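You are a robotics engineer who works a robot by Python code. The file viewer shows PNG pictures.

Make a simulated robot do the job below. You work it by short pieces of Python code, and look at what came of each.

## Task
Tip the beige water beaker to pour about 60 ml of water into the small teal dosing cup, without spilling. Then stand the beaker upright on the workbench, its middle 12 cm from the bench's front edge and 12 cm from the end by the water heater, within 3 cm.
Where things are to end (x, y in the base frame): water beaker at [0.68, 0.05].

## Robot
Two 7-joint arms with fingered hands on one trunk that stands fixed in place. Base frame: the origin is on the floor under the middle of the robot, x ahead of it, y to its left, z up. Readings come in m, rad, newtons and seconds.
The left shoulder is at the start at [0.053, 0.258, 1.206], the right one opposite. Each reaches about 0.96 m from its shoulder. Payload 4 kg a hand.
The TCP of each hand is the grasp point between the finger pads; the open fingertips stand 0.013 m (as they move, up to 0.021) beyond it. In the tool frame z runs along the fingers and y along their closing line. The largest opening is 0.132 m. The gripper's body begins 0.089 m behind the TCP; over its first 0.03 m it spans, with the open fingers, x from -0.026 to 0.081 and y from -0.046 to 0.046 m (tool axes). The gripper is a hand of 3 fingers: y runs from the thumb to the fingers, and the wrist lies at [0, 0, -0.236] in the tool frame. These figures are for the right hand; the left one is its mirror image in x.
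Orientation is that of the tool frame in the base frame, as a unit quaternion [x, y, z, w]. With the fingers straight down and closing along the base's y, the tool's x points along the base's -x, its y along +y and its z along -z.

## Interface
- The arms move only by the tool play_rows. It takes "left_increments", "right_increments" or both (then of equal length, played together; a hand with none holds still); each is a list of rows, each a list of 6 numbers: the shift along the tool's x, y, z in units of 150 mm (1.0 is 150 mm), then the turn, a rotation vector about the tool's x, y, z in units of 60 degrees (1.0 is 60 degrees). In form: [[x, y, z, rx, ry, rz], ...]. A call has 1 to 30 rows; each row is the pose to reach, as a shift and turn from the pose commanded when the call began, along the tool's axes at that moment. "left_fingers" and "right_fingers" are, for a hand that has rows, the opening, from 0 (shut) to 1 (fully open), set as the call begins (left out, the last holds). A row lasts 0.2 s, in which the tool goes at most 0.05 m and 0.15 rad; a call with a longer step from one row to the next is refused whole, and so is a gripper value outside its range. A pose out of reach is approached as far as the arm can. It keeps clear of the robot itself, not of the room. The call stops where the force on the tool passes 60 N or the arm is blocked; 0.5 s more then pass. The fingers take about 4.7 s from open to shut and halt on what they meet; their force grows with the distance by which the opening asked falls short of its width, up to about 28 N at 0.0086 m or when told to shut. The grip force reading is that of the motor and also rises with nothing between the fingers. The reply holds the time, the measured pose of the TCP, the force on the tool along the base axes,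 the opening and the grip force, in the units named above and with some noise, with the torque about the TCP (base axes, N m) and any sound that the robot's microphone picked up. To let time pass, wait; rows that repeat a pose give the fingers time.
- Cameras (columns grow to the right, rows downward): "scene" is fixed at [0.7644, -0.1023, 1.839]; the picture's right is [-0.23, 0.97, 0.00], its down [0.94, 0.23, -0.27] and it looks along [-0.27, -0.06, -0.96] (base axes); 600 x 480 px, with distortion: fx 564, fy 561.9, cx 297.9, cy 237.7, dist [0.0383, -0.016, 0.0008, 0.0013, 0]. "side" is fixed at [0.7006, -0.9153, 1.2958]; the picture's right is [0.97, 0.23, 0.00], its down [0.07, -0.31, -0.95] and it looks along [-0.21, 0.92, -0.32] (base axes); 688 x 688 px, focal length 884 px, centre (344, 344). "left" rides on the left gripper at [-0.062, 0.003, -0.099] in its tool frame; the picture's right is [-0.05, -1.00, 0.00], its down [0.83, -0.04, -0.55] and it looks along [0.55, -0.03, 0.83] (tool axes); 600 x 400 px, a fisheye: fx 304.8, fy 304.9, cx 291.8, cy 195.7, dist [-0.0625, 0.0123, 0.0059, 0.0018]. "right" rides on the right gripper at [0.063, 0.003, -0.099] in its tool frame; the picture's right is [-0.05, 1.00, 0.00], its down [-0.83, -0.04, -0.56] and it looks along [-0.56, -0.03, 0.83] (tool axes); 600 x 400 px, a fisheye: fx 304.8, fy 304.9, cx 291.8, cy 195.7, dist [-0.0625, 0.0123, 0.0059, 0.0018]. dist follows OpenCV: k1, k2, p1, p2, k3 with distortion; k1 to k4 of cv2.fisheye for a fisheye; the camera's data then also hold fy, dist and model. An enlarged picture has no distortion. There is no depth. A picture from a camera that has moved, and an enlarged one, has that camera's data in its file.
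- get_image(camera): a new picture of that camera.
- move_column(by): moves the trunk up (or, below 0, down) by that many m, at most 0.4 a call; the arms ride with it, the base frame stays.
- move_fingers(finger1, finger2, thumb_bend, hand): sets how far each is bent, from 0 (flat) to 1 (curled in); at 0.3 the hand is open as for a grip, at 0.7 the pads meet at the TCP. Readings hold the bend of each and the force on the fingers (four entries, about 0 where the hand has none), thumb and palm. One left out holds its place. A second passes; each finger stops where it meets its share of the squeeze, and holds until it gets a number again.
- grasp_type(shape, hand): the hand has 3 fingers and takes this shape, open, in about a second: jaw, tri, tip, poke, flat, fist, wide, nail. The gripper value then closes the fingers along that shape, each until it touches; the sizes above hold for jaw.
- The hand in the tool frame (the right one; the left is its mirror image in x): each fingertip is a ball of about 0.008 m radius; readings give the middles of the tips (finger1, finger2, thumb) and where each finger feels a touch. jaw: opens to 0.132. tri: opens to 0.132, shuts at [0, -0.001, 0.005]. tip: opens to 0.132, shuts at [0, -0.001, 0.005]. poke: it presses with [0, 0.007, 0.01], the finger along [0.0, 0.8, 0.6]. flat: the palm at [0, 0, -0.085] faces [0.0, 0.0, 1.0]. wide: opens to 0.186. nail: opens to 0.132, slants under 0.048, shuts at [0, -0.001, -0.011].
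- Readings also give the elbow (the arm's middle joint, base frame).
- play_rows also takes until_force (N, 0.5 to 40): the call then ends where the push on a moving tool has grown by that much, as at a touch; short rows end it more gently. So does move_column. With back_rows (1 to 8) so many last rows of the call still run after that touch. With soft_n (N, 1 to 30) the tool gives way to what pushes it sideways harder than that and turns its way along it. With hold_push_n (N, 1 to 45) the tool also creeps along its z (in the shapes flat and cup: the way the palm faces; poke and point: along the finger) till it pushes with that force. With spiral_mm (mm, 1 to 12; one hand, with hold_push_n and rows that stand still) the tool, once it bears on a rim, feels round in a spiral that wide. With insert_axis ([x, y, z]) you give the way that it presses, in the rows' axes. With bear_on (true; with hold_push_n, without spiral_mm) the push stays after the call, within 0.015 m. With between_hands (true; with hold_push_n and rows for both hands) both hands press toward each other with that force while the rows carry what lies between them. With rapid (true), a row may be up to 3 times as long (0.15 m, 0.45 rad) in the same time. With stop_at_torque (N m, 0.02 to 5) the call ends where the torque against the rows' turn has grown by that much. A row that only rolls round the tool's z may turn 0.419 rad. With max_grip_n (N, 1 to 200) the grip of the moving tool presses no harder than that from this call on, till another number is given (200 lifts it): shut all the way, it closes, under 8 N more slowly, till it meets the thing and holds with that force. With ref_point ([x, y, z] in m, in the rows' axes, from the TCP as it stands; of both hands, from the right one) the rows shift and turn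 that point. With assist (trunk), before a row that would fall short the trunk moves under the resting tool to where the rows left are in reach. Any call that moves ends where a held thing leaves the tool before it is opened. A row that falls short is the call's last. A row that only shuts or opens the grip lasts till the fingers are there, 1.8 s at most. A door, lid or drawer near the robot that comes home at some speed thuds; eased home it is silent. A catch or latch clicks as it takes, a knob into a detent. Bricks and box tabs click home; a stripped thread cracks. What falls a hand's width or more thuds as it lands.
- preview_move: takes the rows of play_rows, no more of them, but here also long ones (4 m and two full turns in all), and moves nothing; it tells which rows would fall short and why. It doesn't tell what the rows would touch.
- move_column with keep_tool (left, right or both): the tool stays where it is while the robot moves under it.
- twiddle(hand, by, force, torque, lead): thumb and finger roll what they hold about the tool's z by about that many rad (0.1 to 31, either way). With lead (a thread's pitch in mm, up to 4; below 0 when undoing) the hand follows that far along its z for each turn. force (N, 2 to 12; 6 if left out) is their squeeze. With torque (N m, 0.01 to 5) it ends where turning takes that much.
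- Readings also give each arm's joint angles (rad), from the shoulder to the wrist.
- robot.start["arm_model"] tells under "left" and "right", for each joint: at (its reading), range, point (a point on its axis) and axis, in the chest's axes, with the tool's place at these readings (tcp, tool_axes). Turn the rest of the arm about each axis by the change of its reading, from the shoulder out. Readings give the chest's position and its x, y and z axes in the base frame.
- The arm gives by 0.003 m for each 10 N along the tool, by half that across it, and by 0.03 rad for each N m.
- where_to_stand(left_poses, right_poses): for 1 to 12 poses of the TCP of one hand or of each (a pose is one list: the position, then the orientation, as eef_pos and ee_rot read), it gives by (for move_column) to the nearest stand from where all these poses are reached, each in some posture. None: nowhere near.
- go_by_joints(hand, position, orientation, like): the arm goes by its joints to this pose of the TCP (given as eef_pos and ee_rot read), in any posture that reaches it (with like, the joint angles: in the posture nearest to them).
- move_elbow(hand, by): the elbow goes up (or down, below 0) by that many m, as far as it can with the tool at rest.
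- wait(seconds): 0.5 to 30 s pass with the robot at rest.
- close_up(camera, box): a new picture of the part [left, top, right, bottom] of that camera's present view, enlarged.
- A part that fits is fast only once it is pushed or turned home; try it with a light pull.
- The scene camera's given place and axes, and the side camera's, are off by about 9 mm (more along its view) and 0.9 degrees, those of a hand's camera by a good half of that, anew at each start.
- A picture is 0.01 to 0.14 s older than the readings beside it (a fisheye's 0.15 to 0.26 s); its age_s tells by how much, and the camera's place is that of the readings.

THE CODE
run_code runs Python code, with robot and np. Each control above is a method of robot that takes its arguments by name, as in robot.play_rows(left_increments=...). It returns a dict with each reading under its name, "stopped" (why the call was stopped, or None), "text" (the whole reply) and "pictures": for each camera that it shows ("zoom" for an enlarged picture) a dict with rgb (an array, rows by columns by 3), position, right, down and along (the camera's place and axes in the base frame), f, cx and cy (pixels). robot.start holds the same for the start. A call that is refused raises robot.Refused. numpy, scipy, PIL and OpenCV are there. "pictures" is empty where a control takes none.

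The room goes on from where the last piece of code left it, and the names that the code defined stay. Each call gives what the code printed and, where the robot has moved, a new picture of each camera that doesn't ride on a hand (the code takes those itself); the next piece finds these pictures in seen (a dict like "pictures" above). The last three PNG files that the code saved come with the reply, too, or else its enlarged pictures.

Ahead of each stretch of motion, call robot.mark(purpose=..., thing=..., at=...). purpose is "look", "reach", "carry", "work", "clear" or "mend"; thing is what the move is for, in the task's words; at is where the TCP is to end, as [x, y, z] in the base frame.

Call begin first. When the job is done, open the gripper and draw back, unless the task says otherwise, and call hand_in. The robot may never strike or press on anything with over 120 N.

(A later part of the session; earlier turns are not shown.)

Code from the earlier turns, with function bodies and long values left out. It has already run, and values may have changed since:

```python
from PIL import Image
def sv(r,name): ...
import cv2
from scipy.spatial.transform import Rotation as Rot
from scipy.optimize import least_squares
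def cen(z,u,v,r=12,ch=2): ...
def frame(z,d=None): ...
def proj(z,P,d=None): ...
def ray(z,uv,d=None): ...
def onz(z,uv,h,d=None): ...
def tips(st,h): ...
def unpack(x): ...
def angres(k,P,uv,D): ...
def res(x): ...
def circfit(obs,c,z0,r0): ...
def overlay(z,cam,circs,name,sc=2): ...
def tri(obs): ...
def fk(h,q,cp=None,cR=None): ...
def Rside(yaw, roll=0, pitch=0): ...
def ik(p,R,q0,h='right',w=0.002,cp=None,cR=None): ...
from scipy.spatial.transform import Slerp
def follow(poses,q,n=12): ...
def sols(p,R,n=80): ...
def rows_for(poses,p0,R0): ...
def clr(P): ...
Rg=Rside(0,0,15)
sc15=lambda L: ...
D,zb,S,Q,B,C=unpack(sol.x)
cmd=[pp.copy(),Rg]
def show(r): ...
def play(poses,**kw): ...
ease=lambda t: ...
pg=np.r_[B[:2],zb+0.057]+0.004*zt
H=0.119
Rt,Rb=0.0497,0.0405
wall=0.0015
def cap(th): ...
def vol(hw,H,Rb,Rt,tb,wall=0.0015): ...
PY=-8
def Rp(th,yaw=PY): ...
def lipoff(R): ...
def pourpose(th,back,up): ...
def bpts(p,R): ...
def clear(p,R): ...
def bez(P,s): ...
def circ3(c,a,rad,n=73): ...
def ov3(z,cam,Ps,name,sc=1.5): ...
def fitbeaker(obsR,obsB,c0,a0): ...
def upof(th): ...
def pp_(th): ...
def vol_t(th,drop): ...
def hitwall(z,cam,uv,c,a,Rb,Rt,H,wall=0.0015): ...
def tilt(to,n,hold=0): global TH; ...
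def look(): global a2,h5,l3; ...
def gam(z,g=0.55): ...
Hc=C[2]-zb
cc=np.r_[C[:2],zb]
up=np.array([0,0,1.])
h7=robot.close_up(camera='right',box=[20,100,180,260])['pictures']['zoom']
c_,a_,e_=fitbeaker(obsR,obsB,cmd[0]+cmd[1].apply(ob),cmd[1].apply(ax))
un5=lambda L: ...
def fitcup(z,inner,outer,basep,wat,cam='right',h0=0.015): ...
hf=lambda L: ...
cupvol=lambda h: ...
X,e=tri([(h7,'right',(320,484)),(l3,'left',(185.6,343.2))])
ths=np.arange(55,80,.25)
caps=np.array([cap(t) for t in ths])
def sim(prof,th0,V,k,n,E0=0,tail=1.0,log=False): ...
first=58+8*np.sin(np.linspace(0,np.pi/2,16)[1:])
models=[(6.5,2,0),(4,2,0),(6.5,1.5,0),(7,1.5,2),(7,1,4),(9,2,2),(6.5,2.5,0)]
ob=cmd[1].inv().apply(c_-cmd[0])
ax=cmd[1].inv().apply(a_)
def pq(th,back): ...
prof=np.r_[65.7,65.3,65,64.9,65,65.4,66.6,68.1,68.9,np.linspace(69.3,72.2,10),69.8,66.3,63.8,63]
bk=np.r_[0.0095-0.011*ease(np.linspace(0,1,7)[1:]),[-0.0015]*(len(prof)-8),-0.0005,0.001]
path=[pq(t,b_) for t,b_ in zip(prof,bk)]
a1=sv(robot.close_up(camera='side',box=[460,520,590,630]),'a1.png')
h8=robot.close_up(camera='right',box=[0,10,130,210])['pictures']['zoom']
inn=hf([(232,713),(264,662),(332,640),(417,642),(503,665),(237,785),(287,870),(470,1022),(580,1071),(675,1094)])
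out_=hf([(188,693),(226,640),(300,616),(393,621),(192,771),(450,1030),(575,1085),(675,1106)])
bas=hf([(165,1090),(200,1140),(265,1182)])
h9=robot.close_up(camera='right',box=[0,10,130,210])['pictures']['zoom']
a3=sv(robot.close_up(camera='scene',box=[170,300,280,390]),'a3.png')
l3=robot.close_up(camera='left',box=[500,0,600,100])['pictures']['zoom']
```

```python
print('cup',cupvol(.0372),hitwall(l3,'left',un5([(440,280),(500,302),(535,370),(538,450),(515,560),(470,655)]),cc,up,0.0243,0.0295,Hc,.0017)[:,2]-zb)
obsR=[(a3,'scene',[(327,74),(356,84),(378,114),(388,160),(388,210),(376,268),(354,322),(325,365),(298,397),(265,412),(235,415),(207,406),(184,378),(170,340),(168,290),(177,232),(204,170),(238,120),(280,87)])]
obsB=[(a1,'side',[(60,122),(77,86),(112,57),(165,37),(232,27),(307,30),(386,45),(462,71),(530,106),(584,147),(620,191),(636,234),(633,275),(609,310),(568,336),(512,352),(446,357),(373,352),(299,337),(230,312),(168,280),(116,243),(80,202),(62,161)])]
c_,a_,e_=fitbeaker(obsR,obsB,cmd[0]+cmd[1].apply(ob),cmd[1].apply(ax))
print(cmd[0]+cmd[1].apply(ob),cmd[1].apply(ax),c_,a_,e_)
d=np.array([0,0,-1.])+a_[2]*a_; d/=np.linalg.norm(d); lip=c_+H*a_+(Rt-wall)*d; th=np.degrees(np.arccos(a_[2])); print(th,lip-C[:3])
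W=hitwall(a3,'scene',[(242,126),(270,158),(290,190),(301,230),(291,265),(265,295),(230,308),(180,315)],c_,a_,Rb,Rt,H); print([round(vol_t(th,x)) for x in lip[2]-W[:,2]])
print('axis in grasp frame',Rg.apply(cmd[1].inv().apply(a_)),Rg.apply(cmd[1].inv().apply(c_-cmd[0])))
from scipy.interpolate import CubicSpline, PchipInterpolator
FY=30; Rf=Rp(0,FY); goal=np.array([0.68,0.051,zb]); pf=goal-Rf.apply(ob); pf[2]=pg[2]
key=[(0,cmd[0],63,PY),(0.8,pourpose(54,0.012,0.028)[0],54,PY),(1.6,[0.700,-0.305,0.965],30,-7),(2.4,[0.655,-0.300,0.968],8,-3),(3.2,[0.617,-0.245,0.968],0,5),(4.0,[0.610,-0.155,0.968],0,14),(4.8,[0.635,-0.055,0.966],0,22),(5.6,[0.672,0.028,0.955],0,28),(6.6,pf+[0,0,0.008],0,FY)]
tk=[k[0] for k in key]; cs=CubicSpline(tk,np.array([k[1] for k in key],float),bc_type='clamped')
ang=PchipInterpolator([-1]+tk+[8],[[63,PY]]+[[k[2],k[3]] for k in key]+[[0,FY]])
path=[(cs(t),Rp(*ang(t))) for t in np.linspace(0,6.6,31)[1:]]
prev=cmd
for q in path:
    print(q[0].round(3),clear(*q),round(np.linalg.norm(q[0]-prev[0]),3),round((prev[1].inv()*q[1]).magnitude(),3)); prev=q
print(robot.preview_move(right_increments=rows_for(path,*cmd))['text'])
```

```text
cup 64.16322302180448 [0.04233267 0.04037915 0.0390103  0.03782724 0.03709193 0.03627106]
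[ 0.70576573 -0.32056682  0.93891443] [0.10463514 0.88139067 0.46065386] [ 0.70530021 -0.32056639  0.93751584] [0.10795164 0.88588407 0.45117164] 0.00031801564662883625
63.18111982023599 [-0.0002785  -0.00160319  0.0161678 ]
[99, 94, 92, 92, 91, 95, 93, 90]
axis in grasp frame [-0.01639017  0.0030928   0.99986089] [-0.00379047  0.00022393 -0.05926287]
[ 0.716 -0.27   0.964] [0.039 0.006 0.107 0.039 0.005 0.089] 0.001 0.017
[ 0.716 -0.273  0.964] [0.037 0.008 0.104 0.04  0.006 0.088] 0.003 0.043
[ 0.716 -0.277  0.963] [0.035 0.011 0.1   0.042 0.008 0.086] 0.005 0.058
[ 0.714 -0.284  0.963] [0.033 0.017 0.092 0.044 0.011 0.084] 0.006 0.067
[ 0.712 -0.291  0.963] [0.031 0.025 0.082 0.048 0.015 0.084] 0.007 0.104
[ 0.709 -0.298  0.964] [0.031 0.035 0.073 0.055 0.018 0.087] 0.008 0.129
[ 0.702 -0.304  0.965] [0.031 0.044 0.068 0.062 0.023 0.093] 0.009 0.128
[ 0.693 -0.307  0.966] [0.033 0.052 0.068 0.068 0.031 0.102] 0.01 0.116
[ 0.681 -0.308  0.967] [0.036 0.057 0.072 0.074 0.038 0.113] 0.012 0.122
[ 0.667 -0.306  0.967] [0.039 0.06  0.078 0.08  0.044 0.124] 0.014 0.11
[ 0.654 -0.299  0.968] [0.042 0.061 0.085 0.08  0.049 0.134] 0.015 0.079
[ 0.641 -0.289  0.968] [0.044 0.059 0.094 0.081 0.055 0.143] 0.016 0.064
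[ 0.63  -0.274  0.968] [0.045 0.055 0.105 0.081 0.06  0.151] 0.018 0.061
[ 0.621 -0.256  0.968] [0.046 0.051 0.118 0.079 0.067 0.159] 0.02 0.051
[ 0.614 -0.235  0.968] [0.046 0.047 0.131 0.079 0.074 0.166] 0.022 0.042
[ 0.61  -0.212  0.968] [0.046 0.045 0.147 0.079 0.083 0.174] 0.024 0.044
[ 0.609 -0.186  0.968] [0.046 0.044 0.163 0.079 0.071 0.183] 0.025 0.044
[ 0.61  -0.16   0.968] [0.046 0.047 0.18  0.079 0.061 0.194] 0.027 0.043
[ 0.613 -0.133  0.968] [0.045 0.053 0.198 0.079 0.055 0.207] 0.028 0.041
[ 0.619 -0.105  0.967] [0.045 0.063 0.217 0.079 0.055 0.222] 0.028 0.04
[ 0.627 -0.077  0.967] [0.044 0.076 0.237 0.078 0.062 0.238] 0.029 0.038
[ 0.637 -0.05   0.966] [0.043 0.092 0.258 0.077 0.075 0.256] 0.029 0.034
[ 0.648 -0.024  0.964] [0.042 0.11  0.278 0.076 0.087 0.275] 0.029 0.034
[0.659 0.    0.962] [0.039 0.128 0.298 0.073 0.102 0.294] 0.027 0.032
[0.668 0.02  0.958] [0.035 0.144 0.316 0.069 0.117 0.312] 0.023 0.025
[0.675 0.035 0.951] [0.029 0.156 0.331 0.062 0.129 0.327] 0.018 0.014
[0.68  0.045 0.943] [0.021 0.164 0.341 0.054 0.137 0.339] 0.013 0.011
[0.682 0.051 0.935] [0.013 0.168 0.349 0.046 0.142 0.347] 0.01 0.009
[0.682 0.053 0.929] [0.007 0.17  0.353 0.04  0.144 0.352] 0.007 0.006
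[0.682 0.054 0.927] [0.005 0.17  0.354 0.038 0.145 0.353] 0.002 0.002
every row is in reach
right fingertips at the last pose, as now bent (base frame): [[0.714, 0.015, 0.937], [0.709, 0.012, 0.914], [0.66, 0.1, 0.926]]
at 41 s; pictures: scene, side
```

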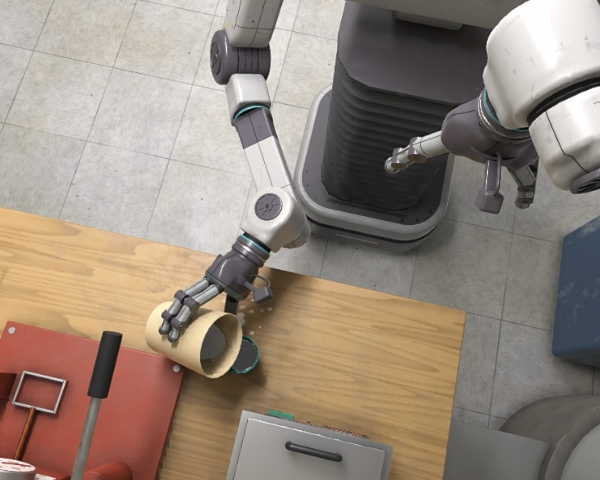

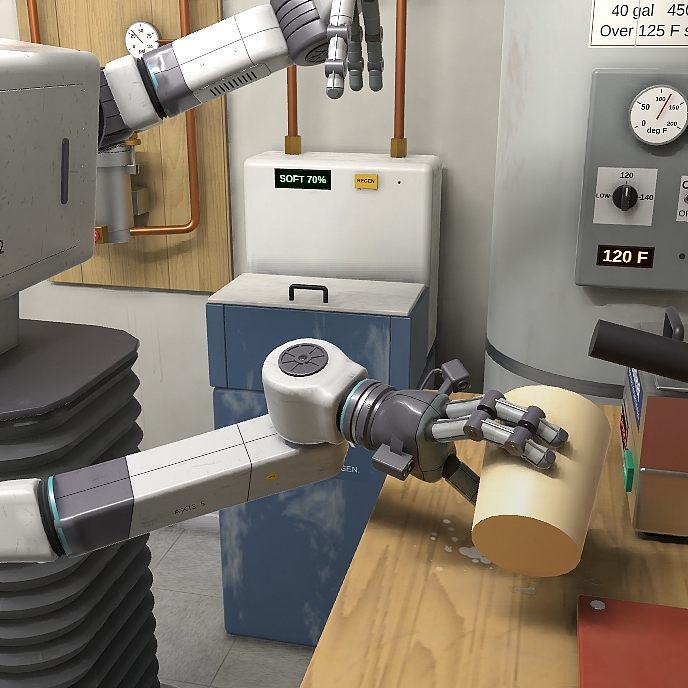

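```python
key[-1]=(6.6,pf+[0,0,0.011],0,FY)
cs=CubicSpline(tk,np.array([k[1] for k in key],float),bc_type='clamped')
path=[(cs(t),Rp(*ang(t))) for t in np.linspace(0,6.6,31)[1:]]
robot.mark(purpose='carry',thing='water beaker',at=pf.round(4).tolist())
r=play(path)
a1=sv(robot.close_up(camera='side',box=[440,310,600,470]),'a1.png')
a2=sv(robot.close_up(camera='scene',box=[330,315,450,425]),'a2.png')
a3=sv(robot.close_up(camera='side',box=[450,450,610,610]),'a3.png')
```

```text
t 48.1 stopped None
   right_eef_pos: [0.6843, 0.0534, 0.9295]
   right_ee_rot: [0.767, 0.205, 0.587, -0.156]
   right_contact_force: [1.1, 0.3, -1.9]
   right_wrist_torque: [0.04, 0.0, -0.01]
   right_gripper_width: 0.0825
   right_grasp_force: 14.1
   right_shape: jaw
   right_bend: [0.45, 0.45, 0.45]
   right_finger forces: [7.4, 7.2, 0.0, 0.1, 14.7, 0.1]
   right_fingertips: [[0.0118, 0.0484, 0.0053], [-0.0118, 0.0488, 0.0057], [0.0002, -0.0512, 0.0038]]
   right_touch: [[0.0106, 0.0442, 0.0027], [-0.0114, 0.0441, 0.0047], [0.0009, -0.0453, -0.0018]]
   right_joint angles: [0.407, 0.023, -0.682, 1.696, -0.14, -0.62, 1.902]
   right_elbow: [0.1686, -0.2462, 0.8858]
   right joints allow a turn about the tool's z of: [0.349, -6.283]
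   chest position: [0.0184, 0.0009, 1.2097]
at 48 s; pictures: scene, side, a1.png, a2.png, a3.png
```

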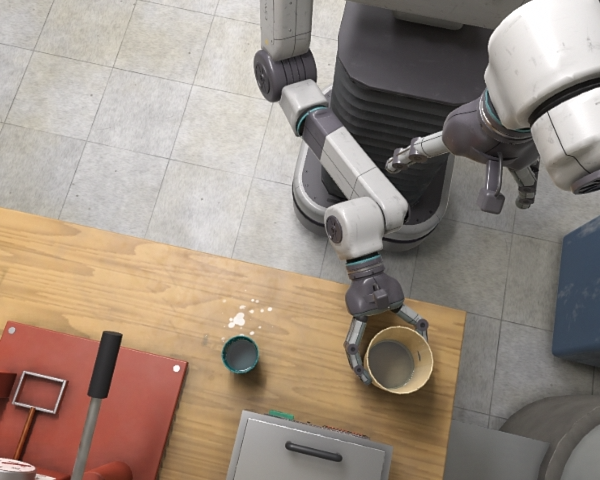

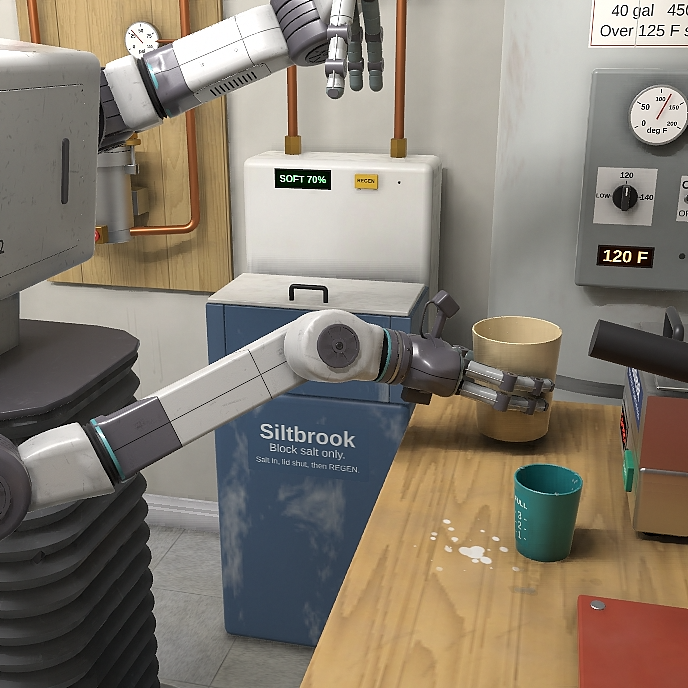

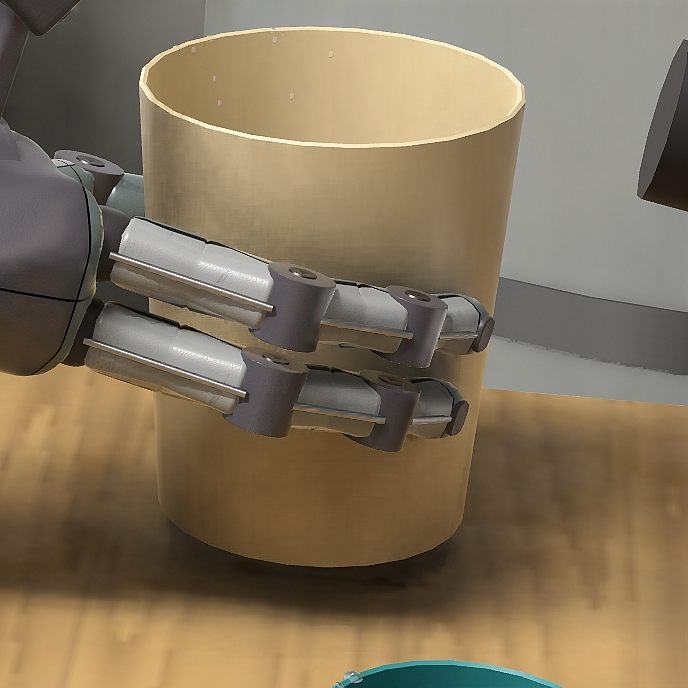

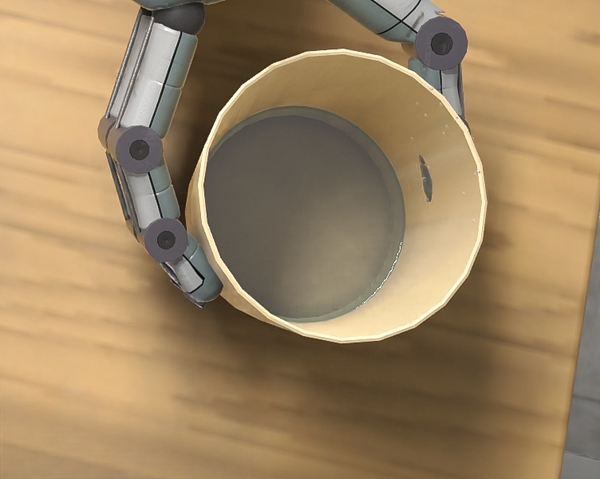

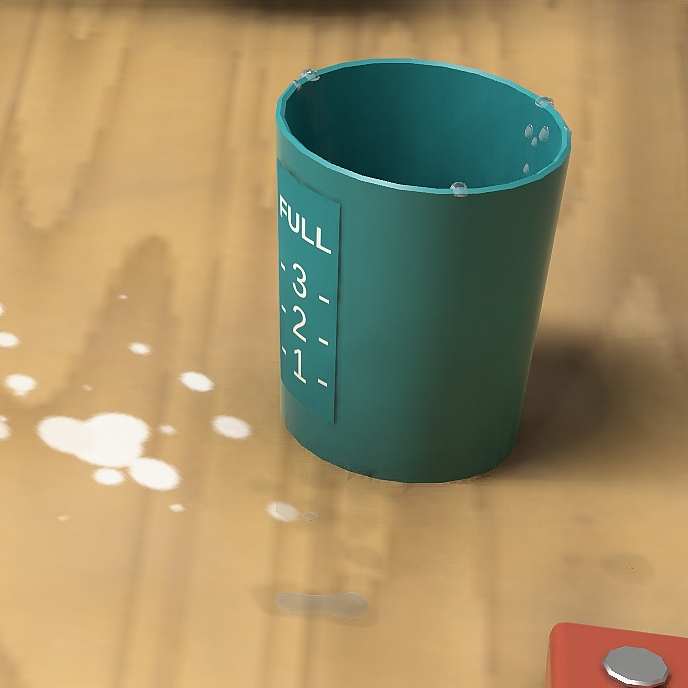

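```python
obsR=[(a2,'scene',[(345,50),(380,57),(440,96),(478,158),(485,200),(478,245),(448,298),(383,337),(343,341),(270,320),(220,265),(202,190),(220,117),(270,67)]),(a1,'side',[(142,72),(160,55),(240,31),(340,29),(440,44),(505,71),(523,92),(505,120),(430,141),(340,145),(250,135),(175,113),(147,90)])]
obsB=[(a1,'side',[(165,513),(205,541),(280,562),(340,567),(405,559),(450,538)])]
c_,a_,e_=fitbeaker(obsR,obsB,cmd[0]+cmd[1].apply(ob),cmd[1].apply(ax)); print(c_,a_,e_)
W=hitwall(a2,'scene',[(295,106),(240,122),(350,122),(392,165),(406,215),(390,272),(350,310)],c_,a_,Rb,Rt,H); print((W[:,2]-c_[2]).round(4))
Rn=Rot.from_rotvec(np.cross(a_,up))*cmd[1]
pn=cmd[0]+[0,0,-0.016]
sl=Slerp([0,1],Rot.concatenate([cmd[1],Rn]))
path=[(cmd[0]+(pn-cmd[0])*s,sl(min(1,2*s))) for s in np.linspace(0,1,9)[1:]]
if np.linalg.norm(c_[:2]-[.68,.05])<0.008 and a_[2]>0.999: r=play(path,until_force=2.0)
```

```text
[0.68058273 0.0501479  0.8727769 ] [-0.01138944 -0.00460147  0.99992455] 0.00033142909111935355
[0.0199 0.0106 0.0228 0.026  0.0276 0.0254 0.0236]
t 50.1 stopped stopped in row 8 (right hand): the force on the tool changed by as much as was asked; the commanded pose now lies on the row's line, as far along as the tool got
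   right_eef_pos: [0.6816, 0.0538, 0.9194]
   right_ee_rot: [0.771, 0.206, 0.582, -0.156]
   right_contact_force: [0.7, -0.3, 0.2]
   right_wrist_torque: [-0.07, -0.04, -0.01]
   right_gripper_width: 0.0825
   right_grasp_force: 14.3
   right_shape: jaw
   right_bend: [0.45, 0.45, 0.45]
   right_finger forces: [7.4, 7.2, 0.0, 0.0, 14.8, 0.0]
   right_fingertips: [[0.0118, 0.0484, 0.0053], [-0.0118, 0.0488, 0.0057], [0.0001, -0.0503, 0.0037]]
   right_touch: [[0.0108, 0.0443, 0.0028], [-0.0118, 0.044, 0.0044], [0.0003, -0.0449, -0.0016]]
   right_joint angles: [0.398, 0.019, -0.681, 1.682, -0.141, -0.609, 1.897]
   right_elbow: [0.1676, -0.2444, 0.8857]
   right joints allow a turn about the tool's z of: [0.349, -6.283]
   chest position: [0.0183, 0.0008, 1.2097]
   stopped in row 8 (right hand): the force on the tool changed by as much as was asked; the commanded pose now lies on the row's line, as far along as the tool got
at 50 s; pictures: scene, side
```

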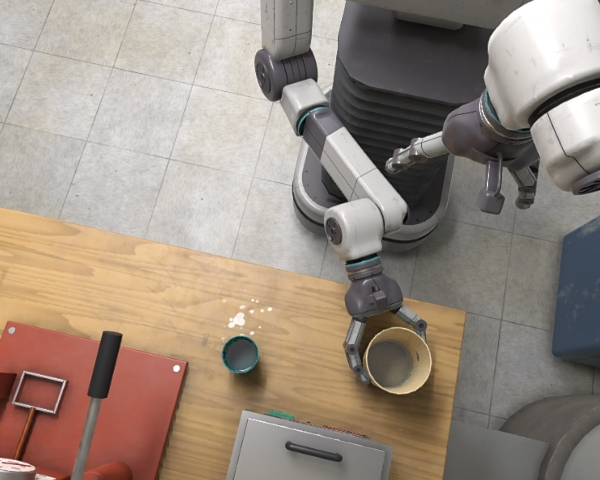

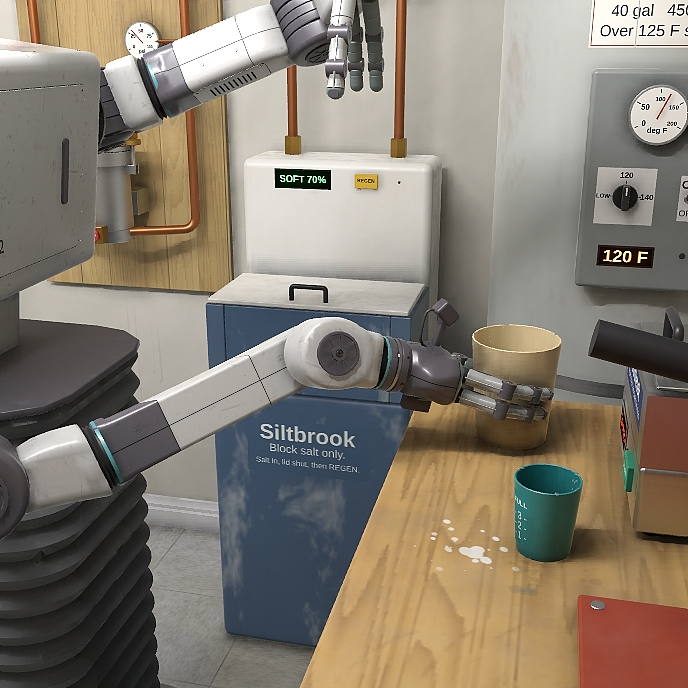

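```python
zt2=cmd[1].apply([0,0,1]); p0=cmd[0].copy(); R0=cmd[1]
pe=p0-0.14*zt2+[0,0,0.02]
path=[(bez([p0,p0-0.07*zt2,pe],s),R0) for s in ease(np.linspace(0,1,9)[1:])]
t=robot.preview_move(right_increments=rows_for(path,*cmd))['text']; print(t)
robot.mark(purpose='clear',thing='water beaker',at=pe.round(4).tolist())
r=play([(p0,R0)],right_fingers=1)
if 'every row' in t and r['right_gripper_width']>0.12: r=play(path)
a1=sv(robot.close_up(camera='side',box=[440,310,600,470]),'a1.png')
a2=sv(robot.close_up(camera='scene',box=[330,290,480,425]),'a2.png')
a3=sv(robot.close_up(camera='scene',box=[175,300,285,390]),'a3.png')
```

```text
every row is in reach
right fingertips at the last pose, as now bent (base frame): [[0.597, -0.052, 0.988], [0.592, -0.055, 0.964], [0.544, 0.031, 0.976]]
t 51.8 stopped None
   right_eef_pos: [0.6816, 0.0541, 0.919]
   right_ee_rot: [0.771, 0.206, 0.582, -0.157]
   right_contact_force: [1.7, 0.0, -0.3]
   right_mean force: [-0.02, 0.14, -0.19]
   right_wrist_torque: [0.04, -0.05, 0.02]
   right_gripper_width: 0.1318
   right_grasp_force: 0.0
   right_shape: jaw
   right_bend: [0.3, 0.3, 0.3]
   right_finger forces: [0.0, 0.0, 0.0, 0.0, 0.0, 0.1]
   right_fingertips: [[0.012, 0.0745, 0.0046], [-0.0121, 0.0738, 0.0055], [0.0001, -0.0753, 0.0041]]
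   right_joint angles: [0.398, 0.019, -0.681, 1.681, -0.14, -0.607, 1.899]
   right_elbow: [0.1676, -0.2444, 0.8857]
   right joints allow a turn about the tool's z of: [0.349, -6.283]
   chest position: [0.0182, 0.0009, 1.2097]
t 54.1 stopped None
   right_eef_pos: [0.5656, -0.0147, 0.9777]
   right_ee_rot: [0.771, 0.206, 0.582, -0.157]
   right_contact_force: [1.0, 0.5, 0.5]
   right_wrist_torque: [0.01, 0.03, 0.01]
   right_gripper_width: 0.1319
   right_grasp_force: 0.0
   right_shape: jaw
   right_bend: [0.3, 0.3, 0.3]
   right_finger forces: [0.0, 0.0, 0.1, 0.0, 0.1, 0.0]
   right_fingertips: [[0.012, 0.0745, 0.0046], [-0.0121, 0.0738, 0.0055], [-0.0004, -0.0761, 0.0035]]
   right_joint angles: [0.15, 0.218, -0.674, 2.211, -0.138, -0.824, 1.885]
   right_elbow: [0.0851, -0.3125, 0.8695]
   right joints allow a turn about the tool's z of: [0.873, -6.283]
   chest position: [0.0172, -0.0006, 1.2099]
at 54 s; pictures: scene, side, a1.png, a2.png, a3.png
```

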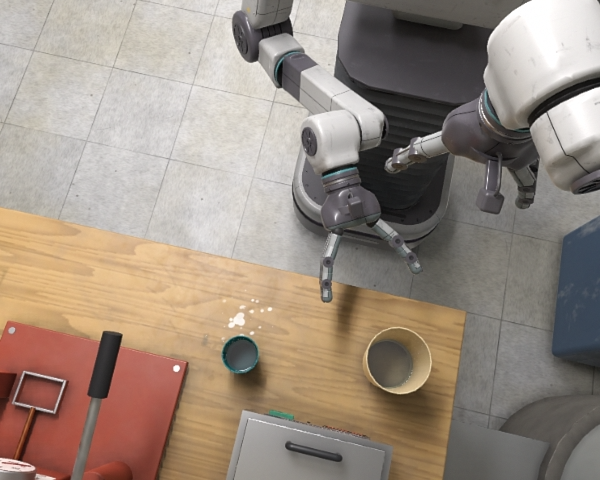

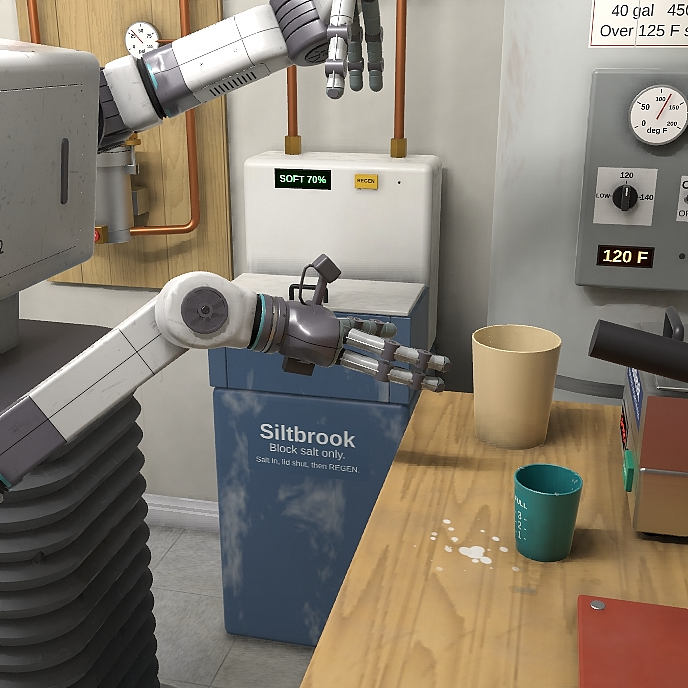

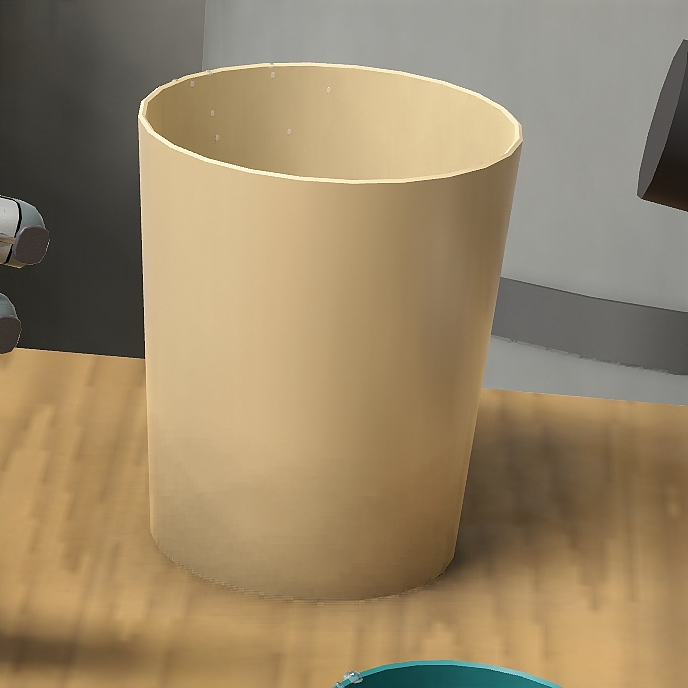

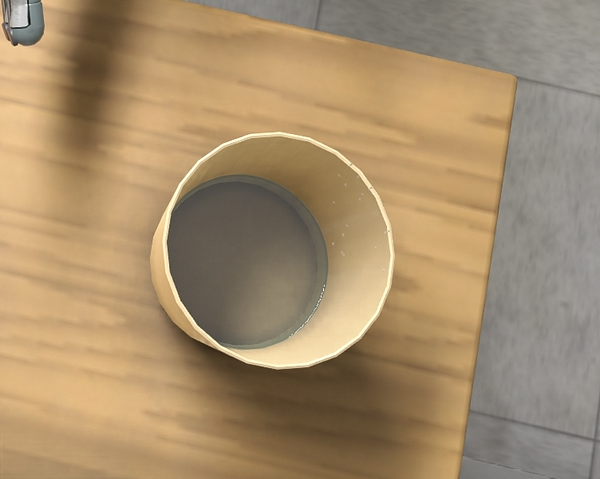

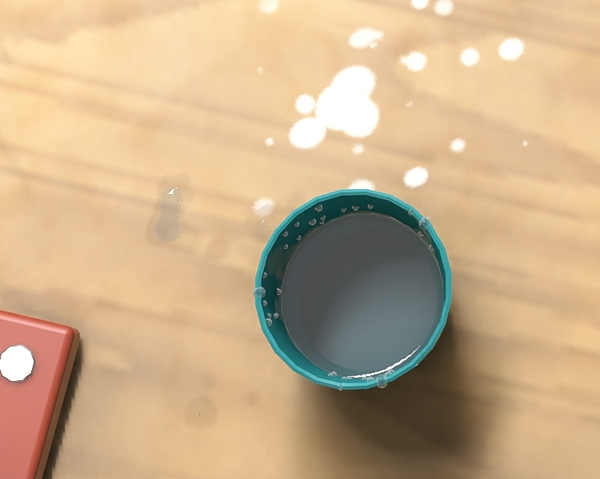

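```python
W=onz(a2,[(278,133),(335,153),(378,198),(393,256),(381,311),(336,355),(277,367),(220,347),(178,302),(165,243),(180,185),(222,146)],zb+H,D['scene'])
s=least_squares(lambda x:np.hypot(W[:,0]-x[0],W[:,1]-x[1])-x[2],[.68,.05,.049]).x
E=onz(a2,[(400,49),(487,288)],zb,D['scene']); print(s,'to front',s[0]-E[0,0],'to end',E[1,1]-s[1])
hh=hitwall(a3,'scene',[(281,295),(291,255),(318,225),(355,211),(400,221),(292,338)],cc,up,0.0243,0.0295,Hc,.0017)[:,2]-zb; print(hh.round(4),cupvol(hh.mean()))
```

```text
[0.67939779 0.05019733 0.04912697] to front 0.12161361412791227 to end 0.12232778059368773
[0.0357 0.0375 0.0387 0.0401 0.0373 0.0349] 64.47678482104935
at 54 s; pictures: none, as the robot has not moved
```

Request:
hand_in()

```text
Handed in.
```

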